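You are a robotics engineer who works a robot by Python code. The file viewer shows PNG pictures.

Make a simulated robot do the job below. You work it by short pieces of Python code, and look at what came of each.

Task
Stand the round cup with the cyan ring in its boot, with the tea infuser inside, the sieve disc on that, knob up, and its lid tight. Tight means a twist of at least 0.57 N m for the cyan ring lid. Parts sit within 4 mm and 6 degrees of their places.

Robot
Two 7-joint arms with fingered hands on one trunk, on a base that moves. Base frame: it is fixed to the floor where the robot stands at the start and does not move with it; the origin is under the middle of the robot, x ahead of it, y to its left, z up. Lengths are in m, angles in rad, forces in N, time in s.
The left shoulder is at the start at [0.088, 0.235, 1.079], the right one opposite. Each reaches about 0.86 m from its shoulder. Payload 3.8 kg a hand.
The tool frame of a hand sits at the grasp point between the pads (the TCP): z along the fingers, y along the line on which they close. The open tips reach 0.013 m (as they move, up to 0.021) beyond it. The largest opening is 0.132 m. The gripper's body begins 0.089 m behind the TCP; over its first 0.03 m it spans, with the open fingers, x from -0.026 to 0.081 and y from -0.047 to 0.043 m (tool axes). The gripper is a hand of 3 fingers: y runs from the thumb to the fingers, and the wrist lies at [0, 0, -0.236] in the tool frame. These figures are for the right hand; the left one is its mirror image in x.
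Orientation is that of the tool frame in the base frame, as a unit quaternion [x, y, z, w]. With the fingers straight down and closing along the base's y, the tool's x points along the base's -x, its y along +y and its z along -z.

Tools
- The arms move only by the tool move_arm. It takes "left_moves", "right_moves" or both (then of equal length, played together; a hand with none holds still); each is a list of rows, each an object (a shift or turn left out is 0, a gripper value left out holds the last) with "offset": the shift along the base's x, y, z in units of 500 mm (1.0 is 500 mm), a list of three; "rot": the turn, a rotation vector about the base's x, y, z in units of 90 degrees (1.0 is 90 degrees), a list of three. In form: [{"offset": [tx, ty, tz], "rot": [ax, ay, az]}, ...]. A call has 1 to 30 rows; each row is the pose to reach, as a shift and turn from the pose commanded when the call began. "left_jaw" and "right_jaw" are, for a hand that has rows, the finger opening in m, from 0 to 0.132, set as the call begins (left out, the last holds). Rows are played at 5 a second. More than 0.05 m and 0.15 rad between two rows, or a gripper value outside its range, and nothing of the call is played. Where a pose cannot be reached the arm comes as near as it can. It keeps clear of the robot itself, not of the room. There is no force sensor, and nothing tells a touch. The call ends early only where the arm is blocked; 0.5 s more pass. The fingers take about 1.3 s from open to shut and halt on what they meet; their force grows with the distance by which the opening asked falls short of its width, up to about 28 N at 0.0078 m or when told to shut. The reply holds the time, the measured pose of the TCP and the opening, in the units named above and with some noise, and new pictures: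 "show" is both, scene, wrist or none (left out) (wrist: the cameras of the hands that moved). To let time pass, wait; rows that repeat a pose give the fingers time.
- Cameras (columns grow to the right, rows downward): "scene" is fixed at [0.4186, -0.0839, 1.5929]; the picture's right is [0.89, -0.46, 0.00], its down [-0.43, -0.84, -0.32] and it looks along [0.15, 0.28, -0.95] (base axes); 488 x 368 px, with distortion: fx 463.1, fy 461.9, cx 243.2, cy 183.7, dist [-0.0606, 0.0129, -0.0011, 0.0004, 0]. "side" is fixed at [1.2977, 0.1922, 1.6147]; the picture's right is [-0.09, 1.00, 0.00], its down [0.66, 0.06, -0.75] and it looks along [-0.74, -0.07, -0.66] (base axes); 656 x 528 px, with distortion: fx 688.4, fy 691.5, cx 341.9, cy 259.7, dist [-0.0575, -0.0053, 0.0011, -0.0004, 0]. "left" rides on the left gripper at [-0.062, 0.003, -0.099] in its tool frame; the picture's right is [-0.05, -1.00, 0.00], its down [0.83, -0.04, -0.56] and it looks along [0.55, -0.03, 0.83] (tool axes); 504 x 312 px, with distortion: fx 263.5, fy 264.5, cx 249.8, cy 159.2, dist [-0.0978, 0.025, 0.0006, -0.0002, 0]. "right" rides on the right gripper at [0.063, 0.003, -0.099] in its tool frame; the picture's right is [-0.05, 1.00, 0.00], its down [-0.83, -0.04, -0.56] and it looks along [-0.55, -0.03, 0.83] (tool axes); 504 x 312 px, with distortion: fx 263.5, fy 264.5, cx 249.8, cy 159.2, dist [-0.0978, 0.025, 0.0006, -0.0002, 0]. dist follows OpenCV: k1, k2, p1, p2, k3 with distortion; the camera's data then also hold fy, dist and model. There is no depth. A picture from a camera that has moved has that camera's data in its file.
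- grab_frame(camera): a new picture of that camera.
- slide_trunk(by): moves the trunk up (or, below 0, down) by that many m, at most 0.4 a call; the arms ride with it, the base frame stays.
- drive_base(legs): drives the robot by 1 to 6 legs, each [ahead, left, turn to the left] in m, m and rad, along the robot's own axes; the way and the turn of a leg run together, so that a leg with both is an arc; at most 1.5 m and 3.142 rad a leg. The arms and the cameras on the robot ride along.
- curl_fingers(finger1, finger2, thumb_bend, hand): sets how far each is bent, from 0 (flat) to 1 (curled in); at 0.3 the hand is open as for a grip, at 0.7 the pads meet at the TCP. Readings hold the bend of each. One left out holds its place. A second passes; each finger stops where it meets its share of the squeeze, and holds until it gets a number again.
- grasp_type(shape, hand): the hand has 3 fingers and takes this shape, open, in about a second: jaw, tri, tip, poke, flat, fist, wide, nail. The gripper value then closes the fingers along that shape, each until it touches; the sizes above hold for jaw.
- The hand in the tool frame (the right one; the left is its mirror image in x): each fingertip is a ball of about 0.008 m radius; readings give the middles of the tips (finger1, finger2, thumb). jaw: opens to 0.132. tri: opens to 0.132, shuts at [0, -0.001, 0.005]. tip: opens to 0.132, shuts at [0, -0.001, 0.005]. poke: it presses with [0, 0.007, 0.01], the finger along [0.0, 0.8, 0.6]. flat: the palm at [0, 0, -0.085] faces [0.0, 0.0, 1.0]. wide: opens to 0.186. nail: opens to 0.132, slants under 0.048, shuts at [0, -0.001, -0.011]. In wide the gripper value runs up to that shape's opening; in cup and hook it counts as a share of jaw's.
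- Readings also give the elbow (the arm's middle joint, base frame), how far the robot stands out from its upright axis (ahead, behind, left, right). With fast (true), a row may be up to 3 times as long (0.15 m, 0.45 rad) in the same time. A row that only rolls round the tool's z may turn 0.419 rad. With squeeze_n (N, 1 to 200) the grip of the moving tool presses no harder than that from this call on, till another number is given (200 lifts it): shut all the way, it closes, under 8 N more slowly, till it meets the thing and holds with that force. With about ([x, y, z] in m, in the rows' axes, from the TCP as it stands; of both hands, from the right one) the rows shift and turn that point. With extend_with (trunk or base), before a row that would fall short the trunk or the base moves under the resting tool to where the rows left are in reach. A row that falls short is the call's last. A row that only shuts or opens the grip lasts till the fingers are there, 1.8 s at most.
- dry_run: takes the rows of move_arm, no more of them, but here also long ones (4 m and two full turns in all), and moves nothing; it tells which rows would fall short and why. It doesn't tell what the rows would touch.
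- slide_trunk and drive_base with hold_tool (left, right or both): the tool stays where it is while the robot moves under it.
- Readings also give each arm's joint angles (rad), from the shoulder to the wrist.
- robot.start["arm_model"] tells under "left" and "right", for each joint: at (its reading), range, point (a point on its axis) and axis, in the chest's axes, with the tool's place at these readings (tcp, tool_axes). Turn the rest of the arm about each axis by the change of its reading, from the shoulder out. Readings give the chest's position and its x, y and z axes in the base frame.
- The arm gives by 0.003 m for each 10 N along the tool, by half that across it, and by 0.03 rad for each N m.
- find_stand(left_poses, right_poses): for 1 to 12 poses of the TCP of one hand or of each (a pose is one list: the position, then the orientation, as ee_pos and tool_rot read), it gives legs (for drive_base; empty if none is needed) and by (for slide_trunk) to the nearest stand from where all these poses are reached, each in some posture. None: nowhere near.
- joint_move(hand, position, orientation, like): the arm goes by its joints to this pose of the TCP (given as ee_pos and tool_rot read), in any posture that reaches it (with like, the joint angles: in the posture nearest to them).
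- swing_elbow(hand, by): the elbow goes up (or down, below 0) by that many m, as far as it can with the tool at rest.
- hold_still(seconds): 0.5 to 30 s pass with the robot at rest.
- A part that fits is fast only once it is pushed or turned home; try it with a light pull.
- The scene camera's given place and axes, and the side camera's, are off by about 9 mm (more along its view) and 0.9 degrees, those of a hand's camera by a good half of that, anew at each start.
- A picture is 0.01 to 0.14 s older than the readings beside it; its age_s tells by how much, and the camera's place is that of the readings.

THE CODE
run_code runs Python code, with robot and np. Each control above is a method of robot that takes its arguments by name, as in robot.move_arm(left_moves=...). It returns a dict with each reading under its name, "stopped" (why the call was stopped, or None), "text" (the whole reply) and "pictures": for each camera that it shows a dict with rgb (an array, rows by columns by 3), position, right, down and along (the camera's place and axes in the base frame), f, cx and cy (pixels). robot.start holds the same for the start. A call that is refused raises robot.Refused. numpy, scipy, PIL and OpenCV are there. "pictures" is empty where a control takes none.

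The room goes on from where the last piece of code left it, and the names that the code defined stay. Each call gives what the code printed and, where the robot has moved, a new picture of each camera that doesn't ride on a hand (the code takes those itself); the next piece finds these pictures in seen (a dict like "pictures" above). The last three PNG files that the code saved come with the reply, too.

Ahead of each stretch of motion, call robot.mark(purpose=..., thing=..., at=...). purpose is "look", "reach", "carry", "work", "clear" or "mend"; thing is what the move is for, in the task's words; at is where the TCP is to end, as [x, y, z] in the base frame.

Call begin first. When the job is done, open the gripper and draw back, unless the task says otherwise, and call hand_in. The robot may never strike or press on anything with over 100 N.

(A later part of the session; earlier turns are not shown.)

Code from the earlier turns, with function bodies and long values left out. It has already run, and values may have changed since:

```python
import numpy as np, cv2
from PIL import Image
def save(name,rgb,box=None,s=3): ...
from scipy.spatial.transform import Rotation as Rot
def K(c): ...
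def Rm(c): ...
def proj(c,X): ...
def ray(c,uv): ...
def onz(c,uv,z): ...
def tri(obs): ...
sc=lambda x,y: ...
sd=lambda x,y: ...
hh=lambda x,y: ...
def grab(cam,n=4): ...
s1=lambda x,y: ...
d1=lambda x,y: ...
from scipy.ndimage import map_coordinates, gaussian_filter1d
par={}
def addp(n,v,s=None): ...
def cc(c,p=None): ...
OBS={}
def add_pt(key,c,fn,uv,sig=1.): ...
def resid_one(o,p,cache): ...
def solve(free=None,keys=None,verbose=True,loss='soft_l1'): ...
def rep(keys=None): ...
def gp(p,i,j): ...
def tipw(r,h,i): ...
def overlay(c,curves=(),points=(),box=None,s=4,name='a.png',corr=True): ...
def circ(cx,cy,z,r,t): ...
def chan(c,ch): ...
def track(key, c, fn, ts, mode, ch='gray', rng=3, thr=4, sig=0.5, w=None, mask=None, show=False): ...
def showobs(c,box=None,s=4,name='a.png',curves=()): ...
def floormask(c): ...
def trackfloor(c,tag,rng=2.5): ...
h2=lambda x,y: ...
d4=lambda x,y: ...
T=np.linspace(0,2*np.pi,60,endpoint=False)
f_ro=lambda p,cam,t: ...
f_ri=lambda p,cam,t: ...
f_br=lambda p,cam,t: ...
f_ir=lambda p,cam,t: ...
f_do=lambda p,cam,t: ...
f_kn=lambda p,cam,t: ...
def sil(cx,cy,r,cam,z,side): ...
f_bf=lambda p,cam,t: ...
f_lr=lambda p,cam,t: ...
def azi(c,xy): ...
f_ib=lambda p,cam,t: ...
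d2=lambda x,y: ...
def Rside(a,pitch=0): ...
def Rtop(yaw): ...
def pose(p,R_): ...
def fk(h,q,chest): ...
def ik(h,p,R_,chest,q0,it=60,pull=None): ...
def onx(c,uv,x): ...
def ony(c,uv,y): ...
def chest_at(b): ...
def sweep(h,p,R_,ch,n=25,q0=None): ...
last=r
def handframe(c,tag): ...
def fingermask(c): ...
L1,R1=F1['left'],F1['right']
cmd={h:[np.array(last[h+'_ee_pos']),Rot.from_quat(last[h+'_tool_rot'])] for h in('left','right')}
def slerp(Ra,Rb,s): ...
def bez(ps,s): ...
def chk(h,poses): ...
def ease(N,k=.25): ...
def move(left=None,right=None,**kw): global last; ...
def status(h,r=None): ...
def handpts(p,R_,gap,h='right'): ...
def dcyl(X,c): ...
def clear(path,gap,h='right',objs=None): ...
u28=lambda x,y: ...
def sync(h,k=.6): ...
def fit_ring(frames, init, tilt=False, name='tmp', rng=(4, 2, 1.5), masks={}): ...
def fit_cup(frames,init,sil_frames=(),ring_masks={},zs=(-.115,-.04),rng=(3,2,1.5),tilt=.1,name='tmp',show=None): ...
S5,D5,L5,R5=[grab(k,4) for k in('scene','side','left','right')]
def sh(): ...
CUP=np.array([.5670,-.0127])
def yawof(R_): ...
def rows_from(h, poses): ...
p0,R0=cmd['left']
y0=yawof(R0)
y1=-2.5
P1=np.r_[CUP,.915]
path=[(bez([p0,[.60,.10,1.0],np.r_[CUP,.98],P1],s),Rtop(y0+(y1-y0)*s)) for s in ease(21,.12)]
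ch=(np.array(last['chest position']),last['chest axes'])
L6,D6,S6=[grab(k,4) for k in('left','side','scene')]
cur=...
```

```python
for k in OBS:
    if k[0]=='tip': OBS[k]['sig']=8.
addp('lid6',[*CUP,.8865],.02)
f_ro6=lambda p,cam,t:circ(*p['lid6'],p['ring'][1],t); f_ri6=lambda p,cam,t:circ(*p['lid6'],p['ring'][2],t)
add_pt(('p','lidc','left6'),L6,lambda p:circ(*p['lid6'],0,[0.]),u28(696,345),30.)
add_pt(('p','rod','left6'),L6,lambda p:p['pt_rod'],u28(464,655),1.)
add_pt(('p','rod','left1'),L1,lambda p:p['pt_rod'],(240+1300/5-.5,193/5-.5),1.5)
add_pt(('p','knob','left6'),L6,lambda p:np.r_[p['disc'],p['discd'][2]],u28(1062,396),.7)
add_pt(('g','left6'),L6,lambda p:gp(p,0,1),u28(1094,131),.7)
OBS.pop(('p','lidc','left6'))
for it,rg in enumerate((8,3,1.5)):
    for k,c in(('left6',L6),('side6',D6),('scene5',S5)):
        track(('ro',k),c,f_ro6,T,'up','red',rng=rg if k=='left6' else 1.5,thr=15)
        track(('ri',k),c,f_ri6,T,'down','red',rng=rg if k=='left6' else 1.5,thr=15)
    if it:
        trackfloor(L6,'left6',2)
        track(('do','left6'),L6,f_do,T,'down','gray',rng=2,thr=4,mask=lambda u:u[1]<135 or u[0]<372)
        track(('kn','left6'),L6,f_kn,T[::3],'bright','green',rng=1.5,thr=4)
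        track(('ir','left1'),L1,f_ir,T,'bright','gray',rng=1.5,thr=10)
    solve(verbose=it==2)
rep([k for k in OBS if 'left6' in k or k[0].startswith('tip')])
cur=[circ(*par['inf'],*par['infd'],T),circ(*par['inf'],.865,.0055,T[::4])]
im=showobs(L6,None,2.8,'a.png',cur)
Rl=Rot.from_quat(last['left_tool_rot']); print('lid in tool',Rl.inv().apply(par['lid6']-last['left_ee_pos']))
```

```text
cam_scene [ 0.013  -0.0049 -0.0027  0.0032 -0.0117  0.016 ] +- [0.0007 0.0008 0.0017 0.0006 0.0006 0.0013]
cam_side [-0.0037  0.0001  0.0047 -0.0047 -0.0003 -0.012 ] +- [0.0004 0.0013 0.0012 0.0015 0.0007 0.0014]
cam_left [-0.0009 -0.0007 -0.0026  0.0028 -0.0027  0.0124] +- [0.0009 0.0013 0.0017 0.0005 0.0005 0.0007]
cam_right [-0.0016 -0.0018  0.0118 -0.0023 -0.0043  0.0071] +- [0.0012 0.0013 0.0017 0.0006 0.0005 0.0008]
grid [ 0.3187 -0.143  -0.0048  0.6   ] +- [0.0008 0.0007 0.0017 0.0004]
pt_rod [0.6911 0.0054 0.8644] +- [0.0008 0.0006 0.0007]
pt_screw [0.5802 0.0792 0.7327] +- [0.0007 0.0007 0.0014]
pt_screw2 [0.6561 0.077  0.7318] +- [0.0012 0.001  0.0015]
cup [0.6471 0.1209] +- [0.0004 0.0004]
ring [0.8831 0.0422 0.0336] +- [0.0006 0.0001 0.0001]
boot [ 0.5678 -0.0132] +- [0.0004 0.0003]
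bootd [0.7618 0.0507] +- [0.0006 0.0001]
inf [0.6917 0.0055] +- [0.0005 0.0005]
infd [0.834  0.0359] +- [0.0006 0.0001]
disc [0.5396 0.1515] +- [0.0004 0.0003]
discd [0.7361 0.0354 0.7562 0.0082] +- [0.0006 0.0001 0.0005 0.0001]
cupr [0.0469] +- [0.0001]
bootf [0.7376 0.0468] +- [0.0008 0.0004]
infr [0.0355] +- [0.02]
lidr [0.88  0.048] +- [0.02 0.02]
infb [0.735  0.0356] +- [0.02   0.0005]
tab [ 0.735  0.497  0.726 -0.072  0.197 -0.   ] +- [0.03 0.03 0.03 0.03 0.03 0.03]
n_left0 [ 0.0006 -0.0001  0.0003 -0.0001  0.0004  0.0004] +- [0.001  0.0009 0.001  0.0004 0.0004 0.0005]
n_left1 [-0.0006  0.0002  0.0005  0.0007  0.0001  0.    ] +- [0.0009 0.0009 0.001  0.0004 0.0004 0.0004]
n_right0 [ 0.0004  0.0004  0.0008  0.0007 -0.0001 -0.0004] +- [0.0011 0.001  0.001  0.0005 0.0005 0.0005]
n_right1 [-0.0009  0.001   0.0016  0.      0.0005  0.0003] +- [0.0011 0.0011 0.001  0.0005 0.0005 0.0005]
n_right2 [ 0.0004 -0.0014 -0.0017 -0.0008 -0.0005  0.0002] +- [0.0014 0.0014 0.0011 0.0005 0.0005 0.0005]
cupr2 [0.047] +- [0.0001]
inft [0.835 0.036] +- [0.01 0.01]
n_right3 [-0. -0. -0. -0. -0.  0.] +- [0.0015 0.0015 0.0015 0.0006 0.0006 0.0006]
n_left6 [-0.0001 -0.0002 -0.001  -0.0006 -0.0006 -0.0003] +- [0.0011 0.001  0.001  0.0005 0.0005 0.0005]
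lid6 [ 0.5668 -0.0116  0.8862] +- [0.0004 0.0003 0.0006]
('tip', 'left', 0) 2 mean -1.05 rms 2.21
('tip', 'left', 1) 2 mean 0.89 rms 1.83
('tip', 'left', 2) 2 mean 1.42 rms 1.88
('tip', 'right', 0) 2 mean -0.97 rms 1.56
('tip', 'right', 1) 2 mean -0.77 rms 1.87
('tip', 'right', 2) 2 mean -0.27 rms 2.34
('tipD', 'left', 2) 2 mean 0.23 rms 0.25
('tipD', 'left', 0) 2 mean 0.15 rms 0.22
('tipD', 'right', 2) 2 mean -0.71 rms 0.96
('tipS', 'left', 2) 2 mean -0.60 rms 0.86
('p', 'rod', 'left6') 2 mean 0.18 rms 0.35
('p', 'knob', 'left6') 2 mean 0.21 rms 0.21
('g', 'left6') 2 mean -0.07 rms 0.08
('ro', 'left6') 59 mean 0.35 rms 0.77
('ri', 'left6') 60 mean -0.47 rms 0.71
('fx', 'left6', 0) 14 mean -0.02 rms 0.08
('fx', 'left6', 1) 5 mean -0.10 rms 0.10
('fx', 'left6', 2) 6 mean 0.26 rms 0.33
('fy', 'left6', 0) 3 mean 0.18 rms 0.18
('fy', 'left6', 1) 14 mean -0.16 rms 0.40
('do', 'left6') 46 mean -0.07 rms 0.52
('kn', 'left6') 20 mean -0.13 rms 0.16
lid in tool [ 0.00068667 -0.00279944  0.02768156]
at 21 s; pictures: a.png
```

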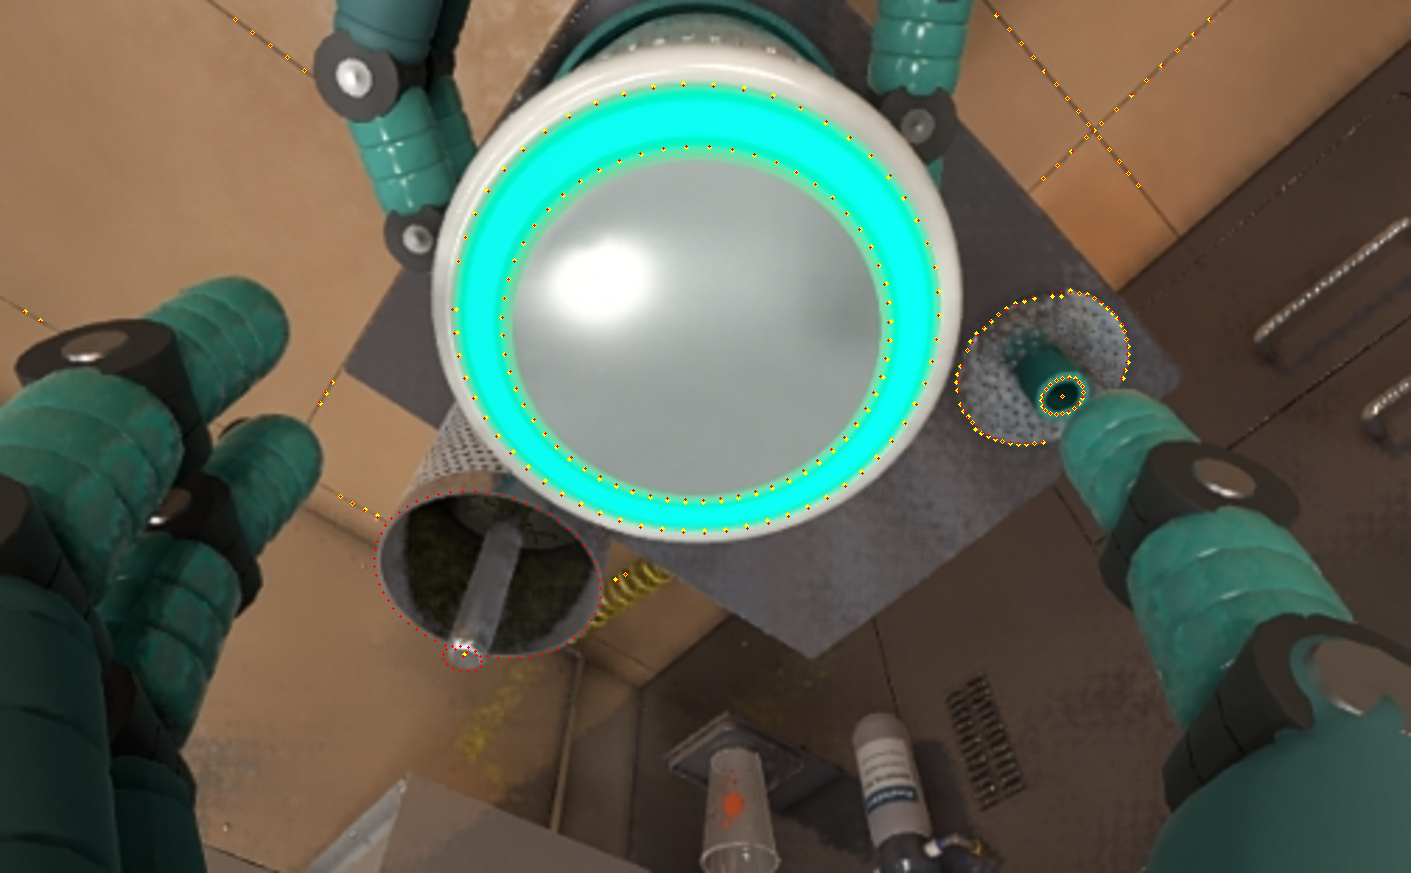

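```python
sync('left',.6)
CUP=par['lid6'][:2].copy()
p0,R0=cmd['left']; PG=np.r_[CUP,.8845]
path=[(p0+(PG-p0)*np.array([min(1,2*s),min(1,2*s),s]),Rtop(y1)) for s in ease(4,.3)]
robot.mark(purpose='reach',thing='cyan ring lid',at=[float(v) for v in PG])
r=move(left=path)
r=move(left=[path[-1]],left_jaw=0.0)
print(last['left_fingertips'],last['left_bend'])
L7,D7,R7=[grab(k,4) for k in('left','side','right')]
tips=[(tipw(last,'left',i),.008) for i in range(3)]
Image.fromarray(np.vstack([overlay(L7,[circ(*CUP,.8862,par['ring'][1],T)],tips,s=2,name=None),overlay(R7,s=2,name=None)])).save('a.png')
overlay(D7,(),tips,(190,220,330,380),6,'b.png');
```

```text
stopped: None t 21.8
left pos [ 0.5667 -0.0111  0.885 ] err mm [-0.1  0.5  0.5] rot err [0.0013 0.0025 0.0013] gap 0.1166 q [1.888, 0.894, -1.152, 1.908, -1.517, 1.667, -2.784] elbow [0.4558, 0.2656, 1.0923]
right pos [ 0.568  -0.0157  0.8248] err mm [ 1.9 -0.5  1.7] rot err [ 0.006  -0.0021 -0.0024] gap 0.0791 q [0.501, 0.391, -0.724, 2.133, -0.438, -0.414, 2.258] elbow [0.2833, -0.4576, 0.7614]
stopped: None t 23.7
left pos [ 0.5671 -0.0112  0.8847] err mm [0.3 0.4 0.2] rot err [0.0032 0.0032 0.0013] gap 0.0883 q [1.888, 0.892, -1.154, 1.906, -1.517, 1.669, -2.786] elbow [0.4558, 0.2656, 1.0923]
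right pos [ 0.5678 -0.0157  0.8248] err mm [ 1.7 -0.5  1.7] rot err [ 0.0041 -0.0014 -0.0031] gap 0.0791 q [0.499, 0.391, -0.726, 2.133, -0.438, -0.414, 2.258] elbow [0.2833, -0.4576, 0.7614]
[[-0.0117, 0.0504, 0.0053], [0.0117, 0.051, 0.0048], [0.0, -0.0533, 0.0045]] [0.44, 0.44, 0.43]
at 24 s; pictures: scene, side, a.png, b.png
```

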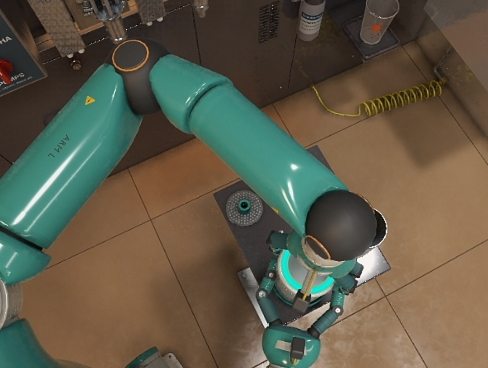

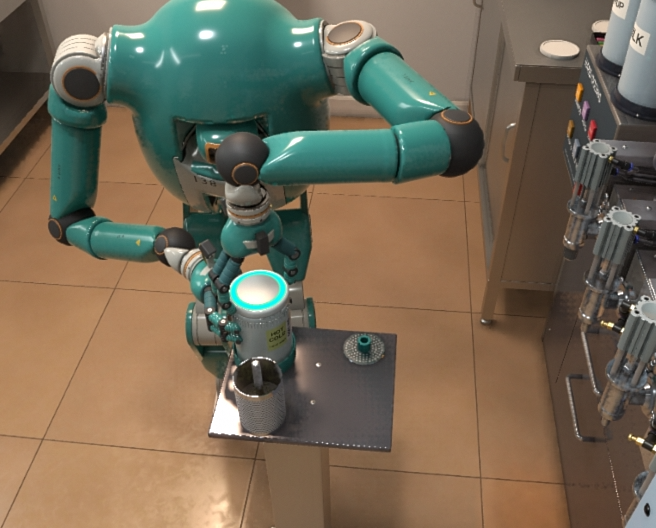

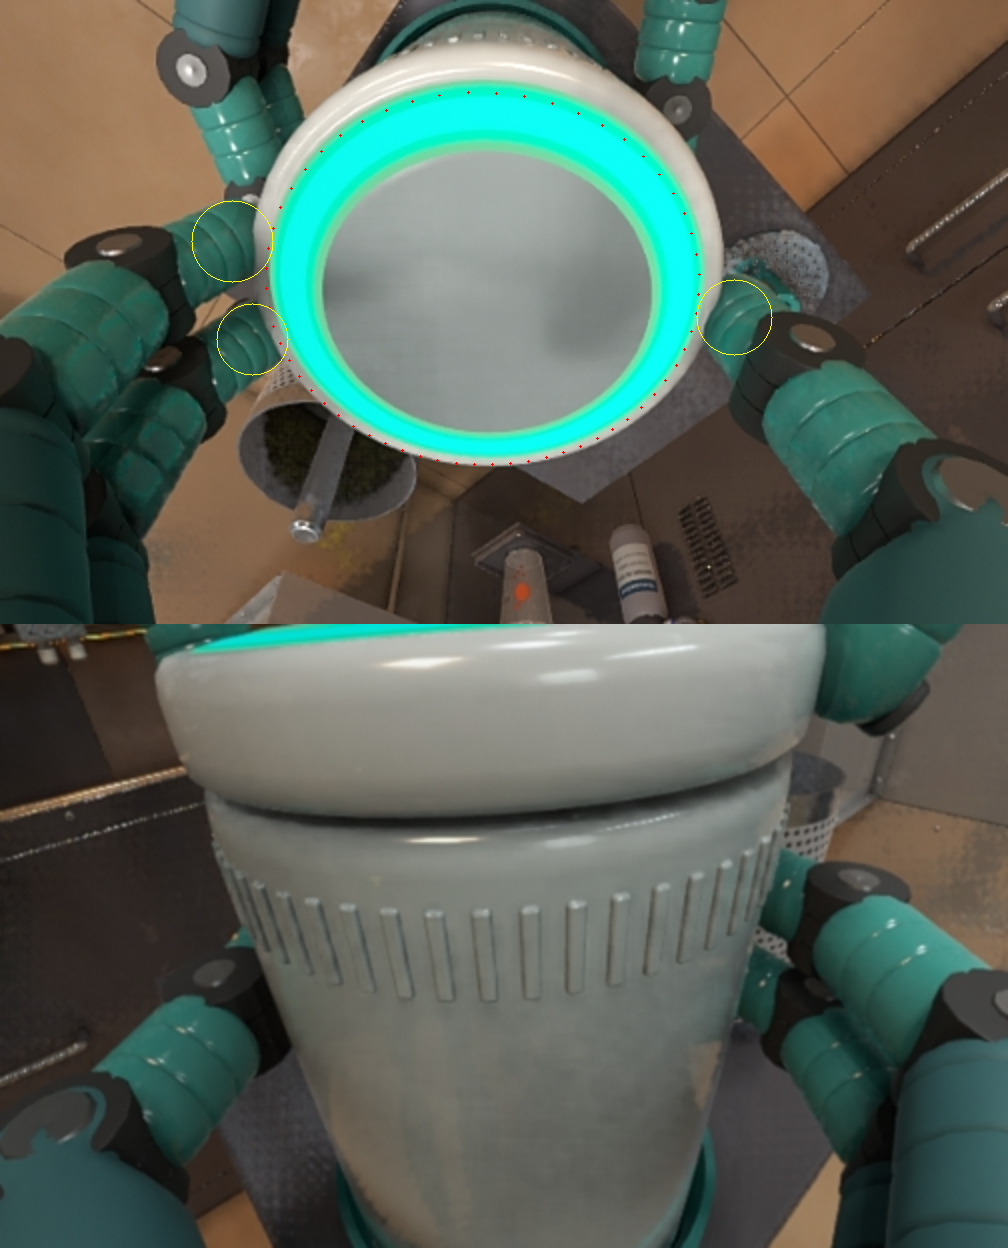

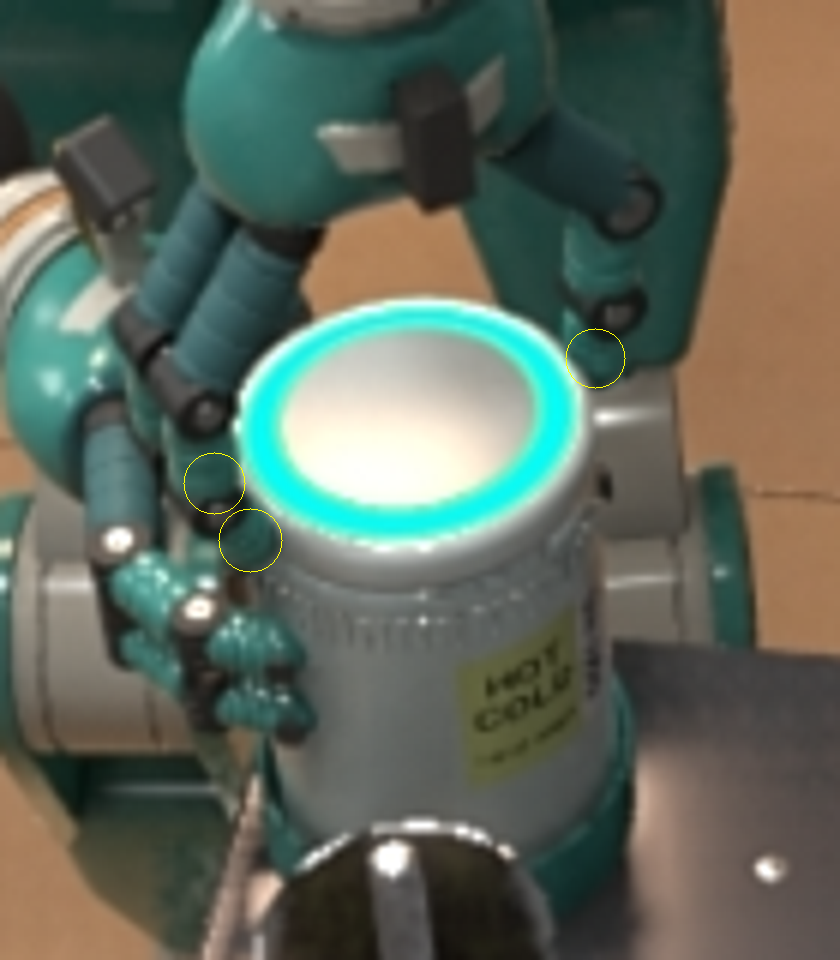

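```python
yawL=y1
def roll(dy,step=.3,dz=0.):
    global yawL
    n=int(np.ceil(abs(dy)/step)); p0=cmd['left'][0].copy()
    pth=[(p0+[0,0,dz*(i+1)/n],Rtop(yawL+dy*(i+1)/n)) for i in range(n)]
    r=move(left=pth); yawL+=dy; return r
robot.mark(purpose='work',thing='cyan ring lid',at=[float(v) for v in PG])
r=roll(1.57,.23)
L8,D8,R8=[grab(k,4) for k in('left','side','right')]
Image.fromarray(np.vstack([overlay(L8,s=2,name=None),overlay(R8,s=2,name=None)])).save('a.png')
def gapprof(c,col=250,w=12):
    g=c['img'].mean(2)[:,col-w:col+w].mean(1); return g
for c in(R7,R8):
    g=gapprof(c); i=60+np.argmin(g[60:130]); print(i,np.round(g[i-14:i+14]).astype(int))
```

```text
stopped: None t 25.5
left pos [ 0.567  -0.0104  0.8854] err mm [0.2 1.2 0.9] rot err [-0.0054  0.0072 -0.0053] gap 0.083 q [1.915, 0.906, -1.173, 1.909, -1.494, 1.648, -1.222] elbow [0.4573, 0.2641, 1.1001]
right pos [ 0.5655 -0.0145  0.8246] err mm [-0.6  0.7  1.5] rot err [ 0.0041 -0.0014 -0.0005] gap 0.0796 q [0.508, 0.396, -0.726, 2.142, -0.431, -0.419, 2.257] elbow [0.2879, -0.4555, 0.756]
96 [110 109 107 106 104 102  99  96  90  83  77  70  57  37  27  29  32  39  51  63  81  97 104 110 119 126 126 126]
91 [106 104 103 102 100  98  94  91  85  78  72  64  46  29  25  26  26  26  28  30  33  39  55  72  80  91  99 104]
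at 25 s; pictures: scene, side, a.png
```

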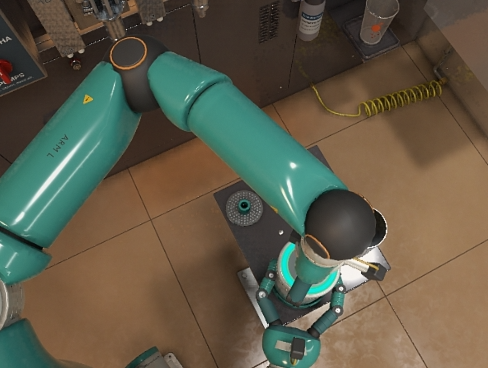

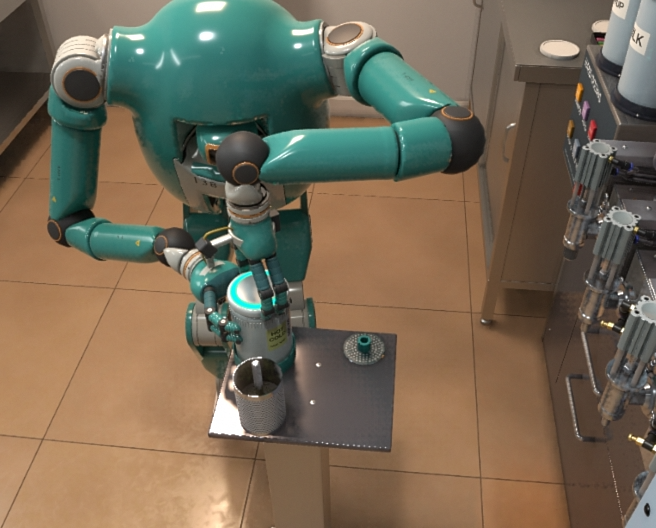

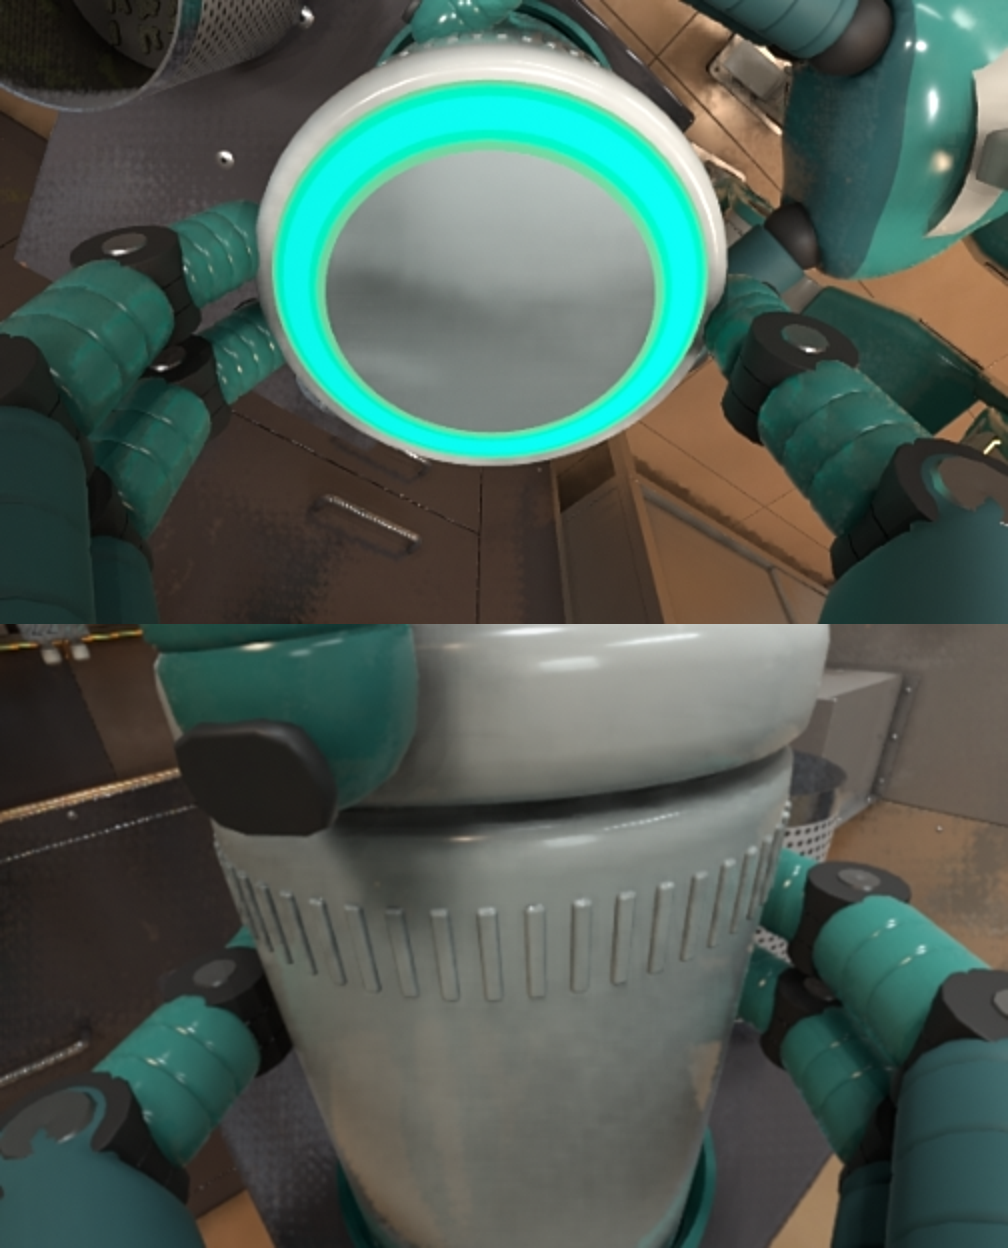

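```python
print(last['left_fingertips'],last['left_bend'])
robot.mark(purpose='work',thing='cyan ring lid',at=[float(v) for v in PG+[0,0,.005]])
def helix(dy,dz,step=.3,lead=0.):
    global yawL
    p0=cmd['left'][0].copy(); n=int(np.ceil(abs(dy)/step))
    pth=[(p0+[0,0,lead+(dz-lead)*(i+1)/n],Rtop(yawL+dy*(i+1)/n)) for i in range(n)]
    try: r=move(left=pth)
    except robot.Refused as e:
        print('refused',e); return None
    yawL+=dy; return r
r=helix(3.95,.0045,.3,.001)
if r is not None:
    print(last['left_fingertips'],last['left_bend'])
    L9,D9,R9=[grab(k,4) for k in('left','side','right')]
    Image.fromarray(np.vstack([overlay(L9,s=2,name=None),overlay(R9,s=2,name=None)])).save('a.png')
```

```text
[[-0.0125, 0.0498, 0.0063], [0.0122, 0.0503, 0.0058], [0.0, -0.0533, 0.0045]] [0.45, 0.45, 0.45]
stopped: None t 28.7
left pos [ 0.5669 -0.0121  0.8905] err mm [ 0.1 -0.5  1.5] rot err [-0.0004 -0.006  -0.0125] gap 0.0829 q [2.042, 0.941, -1.319, 1.92, -1.429, 1.545, 2.717] elbow [0.4539, 0.2659, 1.129]
right pos [ 0.5653 -0.014   0.8245] err mm [-0.8  1.2  1.4] rot err [ 0.0047 -0.0027  0.009 ] gap 0.0796 q [0.52, 0.41, -0.73, 2.145, -0.415, -0.421, 2.257] elbow [0.2907, -0.4626, 0.7553]
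[[-0.0125, 0.0498, 0.0063], [0.0122, 0.0503, 0.0058], [0.0, -0.0533, 0.0045]] [0.45, 0.45, 0.45]
at 29 s; pictures: scene, side, a.png
```

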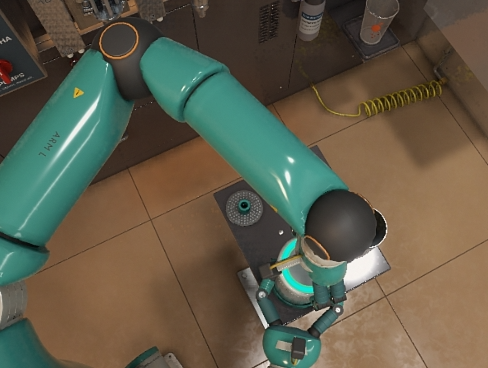

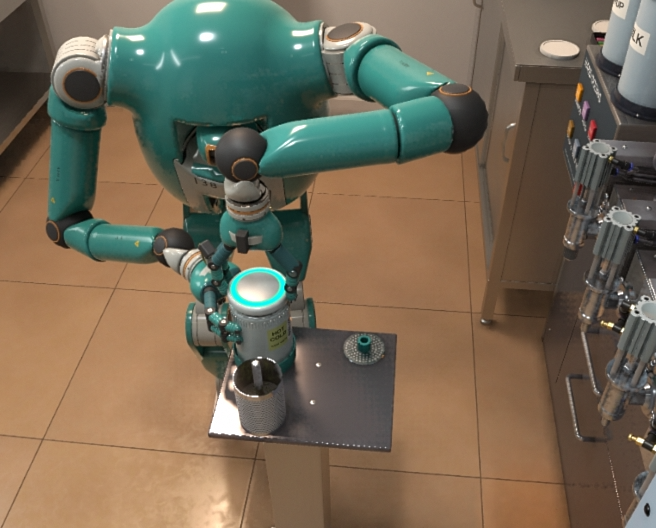

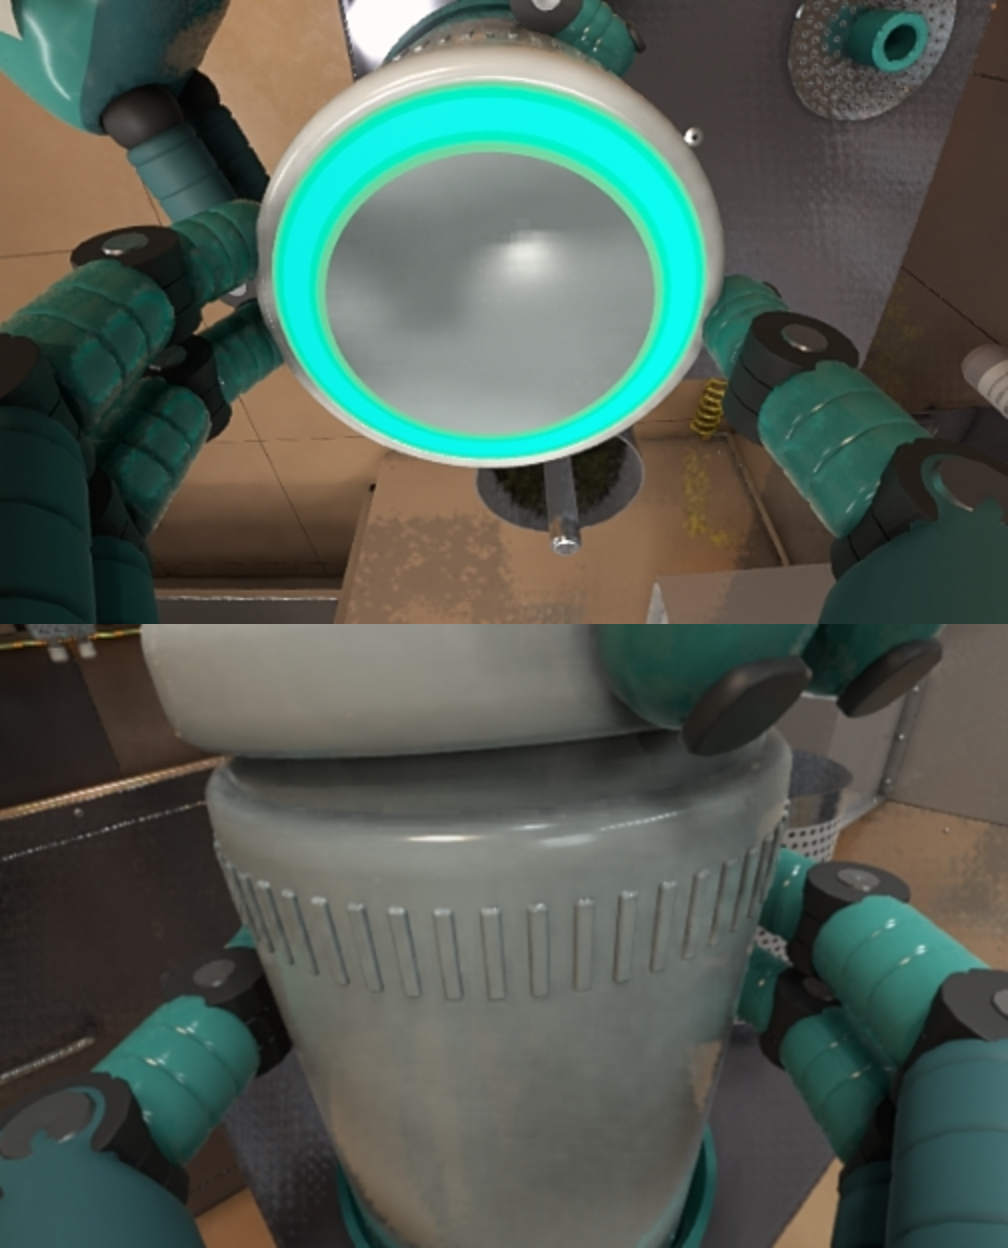

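```python
p0,R0=cmd['left']
robot.mark(purpose='carry',thing='cyan ring lid',at=[float(v) for v in p0+[0,0,.005]])
r=move(left=[(p0+[0,0,.0025],R0),(p0+[0,0,.005],R0)])
L10,D10,R10=[grab(k,4) for k in('left','side','right')]
Image.fromarray(np.vstack([overlay(L10,s=2,name=None),overlay(R10,s=2,name=None)])).save('a.png')
```

```text
stopped: None t 29.3
left pos [ 0.5664 -0.0112  0.8908] err mm [-0.4  0.4 -3.2] rot err [ 0.0039 -0.0022 -0.0145] gap 0.0829 q [2.046, 0.939, -1.318, 1.916, -1.424, 1.55, 2.714] elbow [0.4534, 0.2649, 1.1297]
right pos [ 0.567  -0.0149  0.8259] err mm [0.9 0.3 2.8] rot err [ 0.0029 -0.002   0.0134] gap 0.0796 q [0.524, 0.414, -0.731, 2.147, -0.414, -0.421, 2.257] elbow [0.2921, -0.4597, 0.7553]
at 29 s; pictures: scene, side, a.png
```

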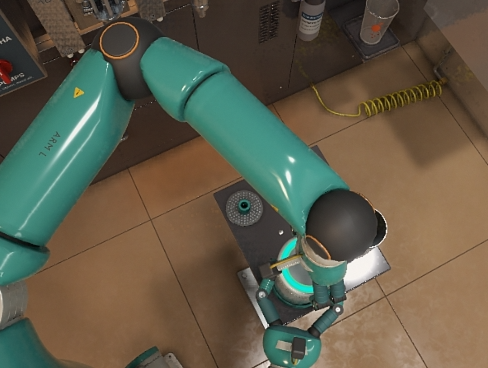

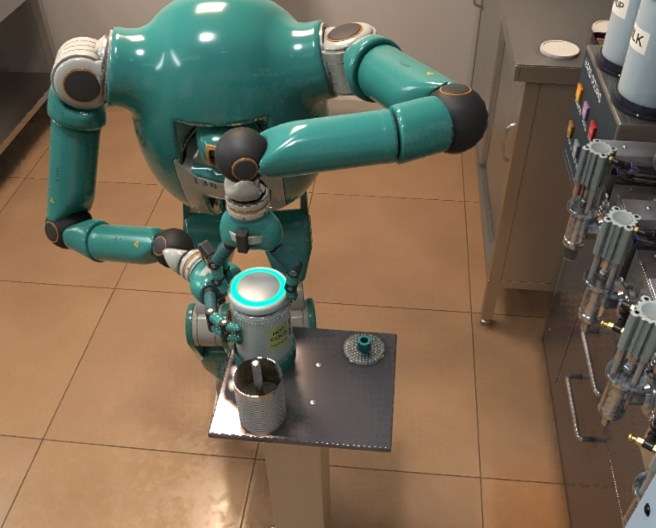

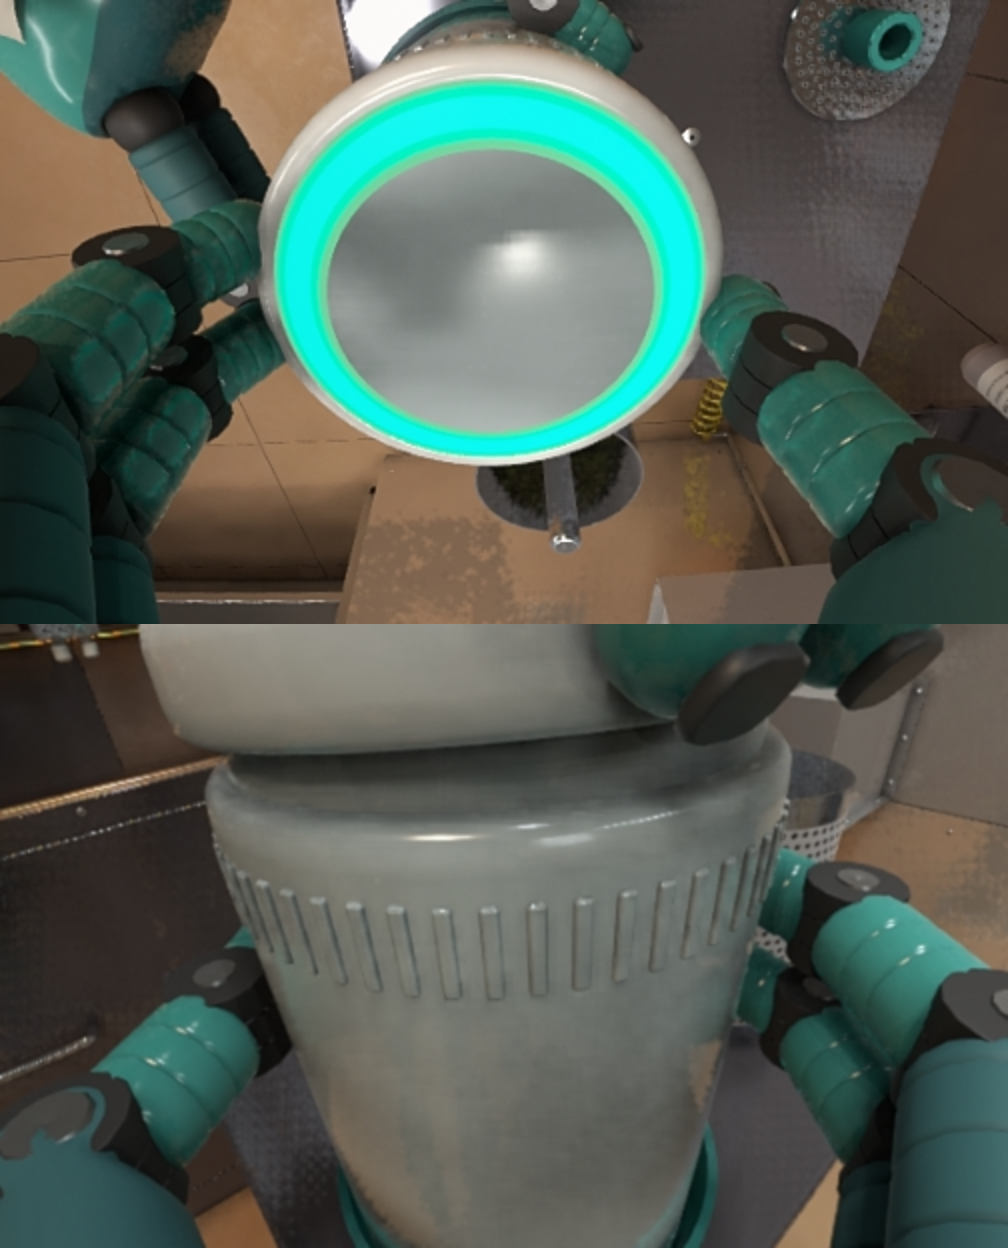

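```python
PG2=np.r_[CUP,.8903]
robot.mark(purpose='reach',thing='cyan ring lid',at=[float(v) for v in PG2])
n=10; dy=-3.9
pth=[(PG2,Rtop(yawL)),(PG2,Rtop(yawL-.03))]+[(PG2,Rtop(yawL-.03+(dy+.03)*(i+1)/n)) for i in range(n)]
r=move(left=pth,left_jaw=.114); yawL+=dy
r=move(left=[pth[-1]],left_jaw=0.0)
print(last['left_fingertips'],last['left_bend'])
L11,R11=[grab(k,3) for k in('left','right')]
Image.fromarray(np.vstack([overlay(L11,s=2,name=None),overlay(R11,s=2,name=None)])).save('a.png')
```

```text
stopped: None t 32.1
left pos [ 0.5666 -0.0117  0.891 ] err mm [-0.2 -0.1  0.7] rot err [-0.0009 -0.0018 -0.0026] gap 0.1142 q [1.927, 0.904, -1.168, 1.909, -1.489, 1.658, -1.164] elbow [0.4555, 0.2666, 1.0985]
right pos [ 0.5675 -0.0154  0.8258] err mm [ 1.4 -0.2  2.7] rot err [ 0.0023 -0.0007  0.004 ] gap 0.0796 q [0.508, 0.394, -0.723, 2.142, -0.414, -0.421, 2.239] elbow [0.2854, -0.4579, 0.7565]
stopped: None t 34.2
left pos [ 0.5683 -0.0114  0.8957] err mm [1.5 0.2 5.4] rot err [-0.0017 -0.0036  0.0001] gap 0.0787 q [1.932, 0.906, -1.164, 1.908, -1.485, 1.662, -1.162] elbow [0.454, 0.265, 1.1022]
right pos [ 0.5655 -0.0152  0.8254] err mm [-0.6 -0.   2.3] rot err [ 0.0041 -0.0014 -0.0005] gap 0.0796 q [0.508, 0.394, -0.721, 2.142, -0.414, -0.419, 2.239] elbow [0.2854, -0.4579, 0.7565]
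[[-0.0119, 0.0464, 0.0055], [0.0116, 0.0466, 0.0057], [0.0006, -0.0483, 0.0043]] [0.47, 0.47, 0.46]
at 34 s; pictures: scene, side, a.png
```

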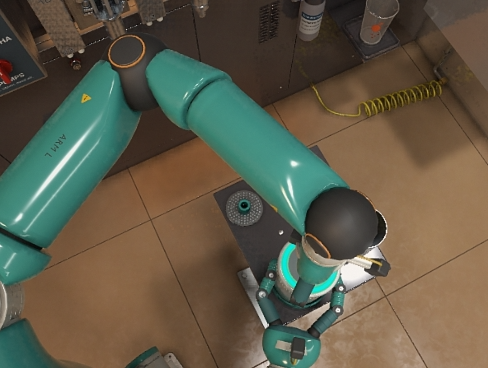

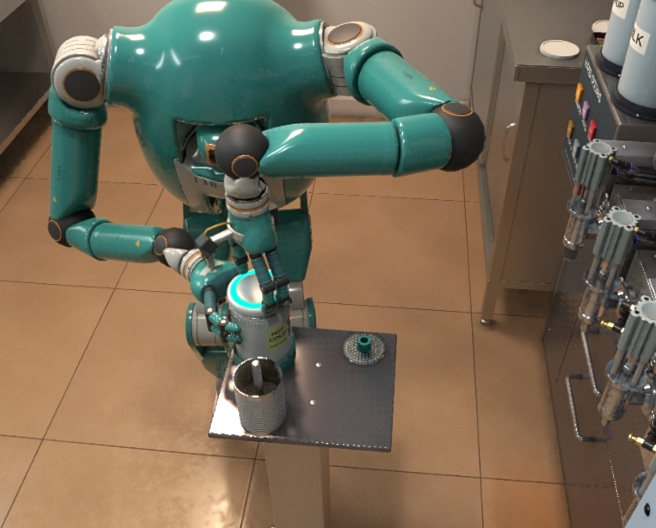

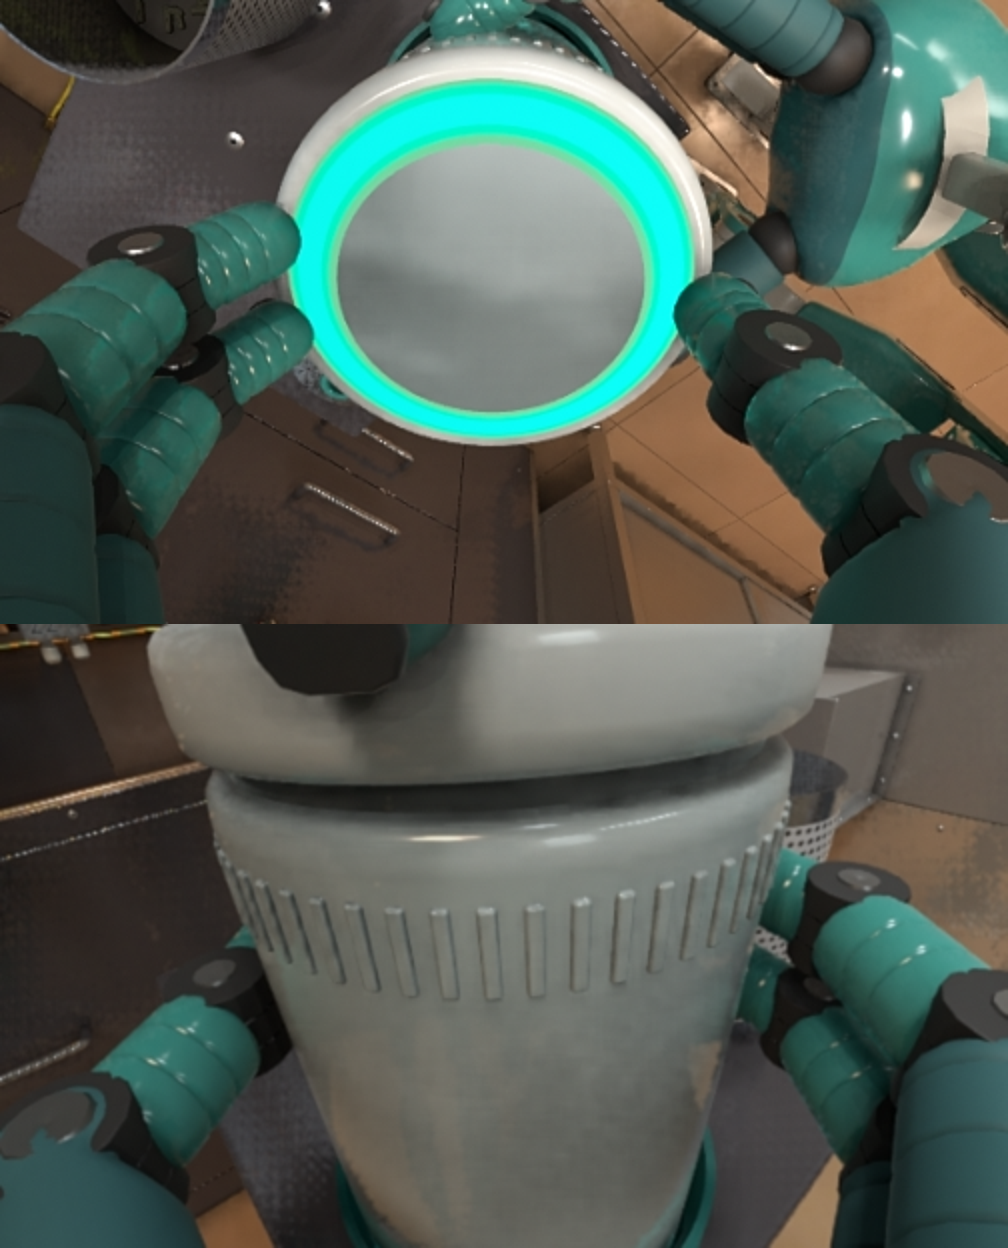

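```python
def lidedge(c,col=240):
    g=c['img'].mean(2)[:,col-6:col+6].mean(1); d=gaussian_filter1d(g,1,order=1); i=40+np.argmin(d[40:110])
    a,b,e=d[i-1:i+2]; return i+.5*(a-e)/(a-2*b+e)
for n,c in(('tight',R7),('quarter',R8),('316',R9),('pull',R10),('now',R11)):
    row=lidedge(c,262); cam=cc(c); d=ray(cam,(262,row))
    # height above the camera at the lid's near edge (horizontal range fixed)
    print(n,round(row,2),'dz mm %.2f'%(1e3*.052*d[2]/np.hypot(d[0],d[1])))
D11=grab('side',4)
def lid_in_tool(c,r,h='left',init=None):
    v=fit_ring([c],init,rng=(12,6,3,2)); Rl=Rot.from_quat(r[h+'_tool_rot']); print('in tool',np.round(Rl.inv().apply(v[:3]-r[h+'_ee_pos']),4)); return v
v=lid_in_tool(L11,last,init=[*CUP,.8892])
for c,z in((L7,.8862),(L8,.8872),(L9,.892),(L10,.892)): fit_ring([c],[*CUP,z],rng=(8,4,2))
Image.fromarray(np.vstack([overlay(c,box=(60,0,440,130),s=3,name=None) for c in(R7,R9,R11)])).save('a.png')
```

```text
tight 93.32 dz mm -18.52
quarter 88.01 dz mm -17.37
316 60.03 dz mm -12.01
pull 57.63 dz mm -11.49
now 76.88 dz mm -15.18
ring [ 0.568  -0.0129  0.8891 -0.     -0.    ] n 112 rms 1.18
in tool [-0.001  -0.0012  0.0066]
ring [ 0.5656 -0.0116  0.885   0.      0.    ] n 116 rms 1.16
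ring [ 0.5668 -0.0132  0.8862 -0.     -0.    ] n 120 rms 1.24
ring [ 0.5662 -0.0098  0.8906 -0.     -0.    ] n 104 rms 1.00
ring [ 0.5664 -0.0097  0.8924 -0.     -0.    ] n 97 rms 1.01
at 34 s; pictures: a.png
```

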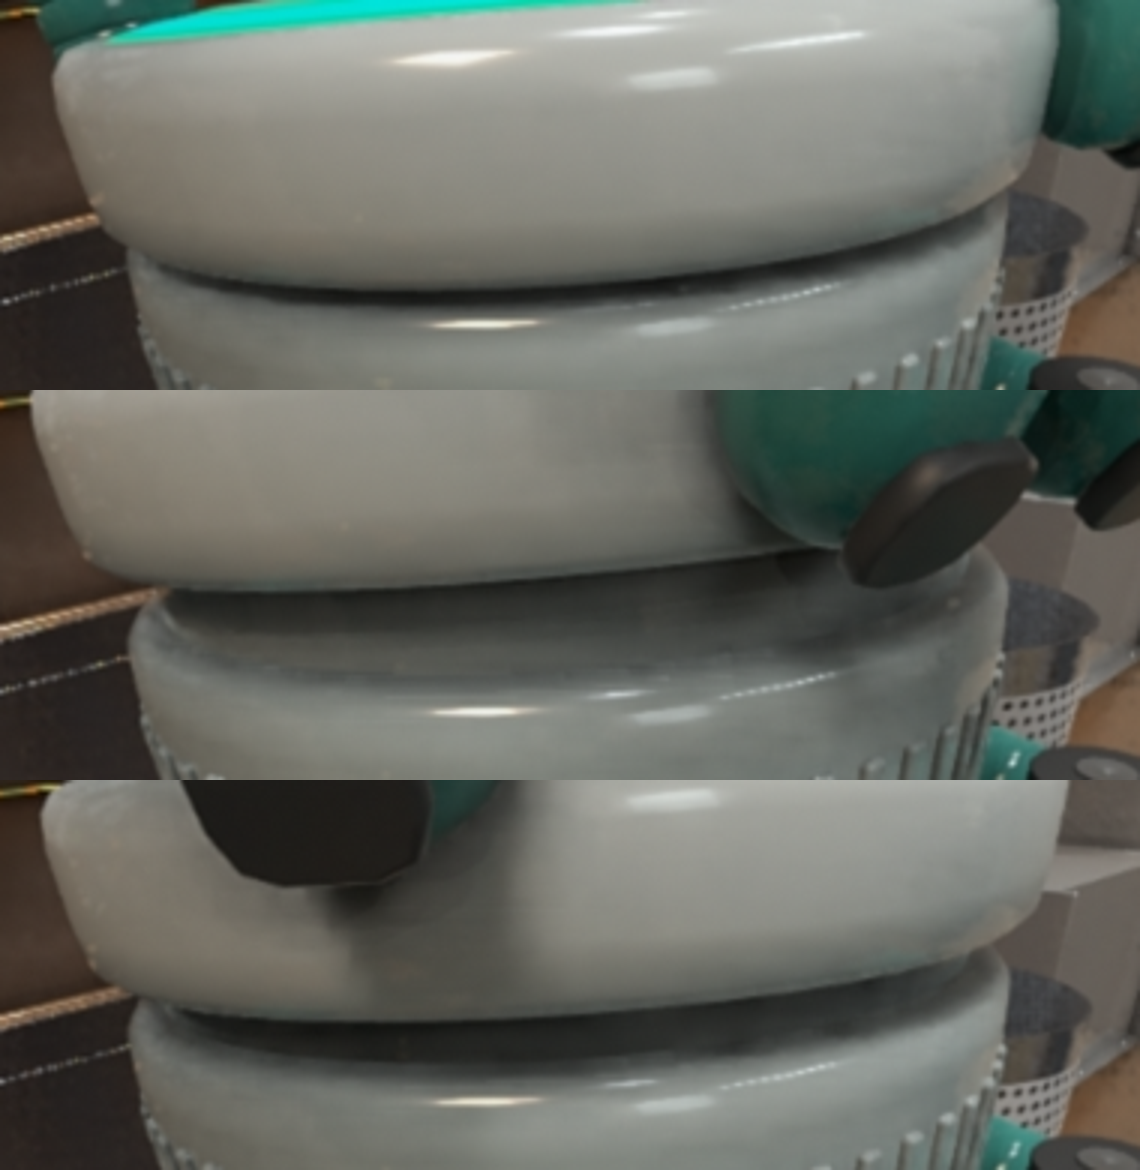

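```python
PG3=np.r_[.5668,-.0118,.8858]
robot.mark(purpose='mend',thing='cyan ring lid',at=[float(v) for v in PG3])
Ry=Rtop(yawL)
r=move(left=[(PG2,Ry),(PG2,Ry),((PG2+PG3)/2,Ry),(PG3,Ry)],left_jaw=.110)
R12=grab('right',3); print('edge row',lidedge(R12,262))
r=move(left=[(PG3,Ry)],left_jaw=0.0)
print(last['left_fingertips'],last['left_bend'])
L13,R13=[grab(k,3) for k in('left','right')]; print('edge row',lidedge(R13,262))
Image.fromarray(np.vstack([overlay(L13,s=2,name=None),overlay(R13,s=2,name=None)])).save('a.png')
```

```text
stopped: None t 36.5
left pos [ 0.5682 -0.0113  0.8862] err mm [1.4 0.5 0.4] rot err [ 0.0018 -0.0009  0.0019] gap 0.1119 q [1.918, 0.904, -1.173, 1.911, -1.499, 1.651, -1.161] elbow [0.4571, 0.2653, 1.0939]
right pos [ 0.5656 -0.0152  0.8254] err mm [-0.5 -0.   2.3] rot err [ 0.0041 -0.0014 -0.0005] gap 0.0796 q [0.508, 0.393, -0.723, 2.142, -0.414, -0.421, 2.239] elbow [0.2831, -0.4569, 0.7541]
edge row 76.73273396492004
stopped: None t 38.0
left pos [ 0.5685 -0.0113  0.8862] err mm [1.7 0.5 0.4] rot err [0.     0.     0.0019] gap 0.0885 q [1.918, 0.904, -1.173, 1.911, -1.499, 1.651, -1.161] elbow [0.4571, 0.2653, 1.0939]
right pos [ 0.5655 -0.0152  0.8254] err mm [-0.6 -0.   2.3] rot err [ 0.0041 -0.0014 -0.0005] gap 0.0796 q [0.506, 0.393, -0.721, 2.143, -0.414, -0.421, 2.239] elbow [0.2859, -0.4553, 0.7538]
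[[-0.0126, 0.051, 0.0046], [0.0113, 0.051, 0.0047], [-0.0006, -0.0558, 0.0041]] [0.44, 0.44, 0.43]
edge row 76.77057632803917
at 38 s; pictures: scene, side, a.png
```

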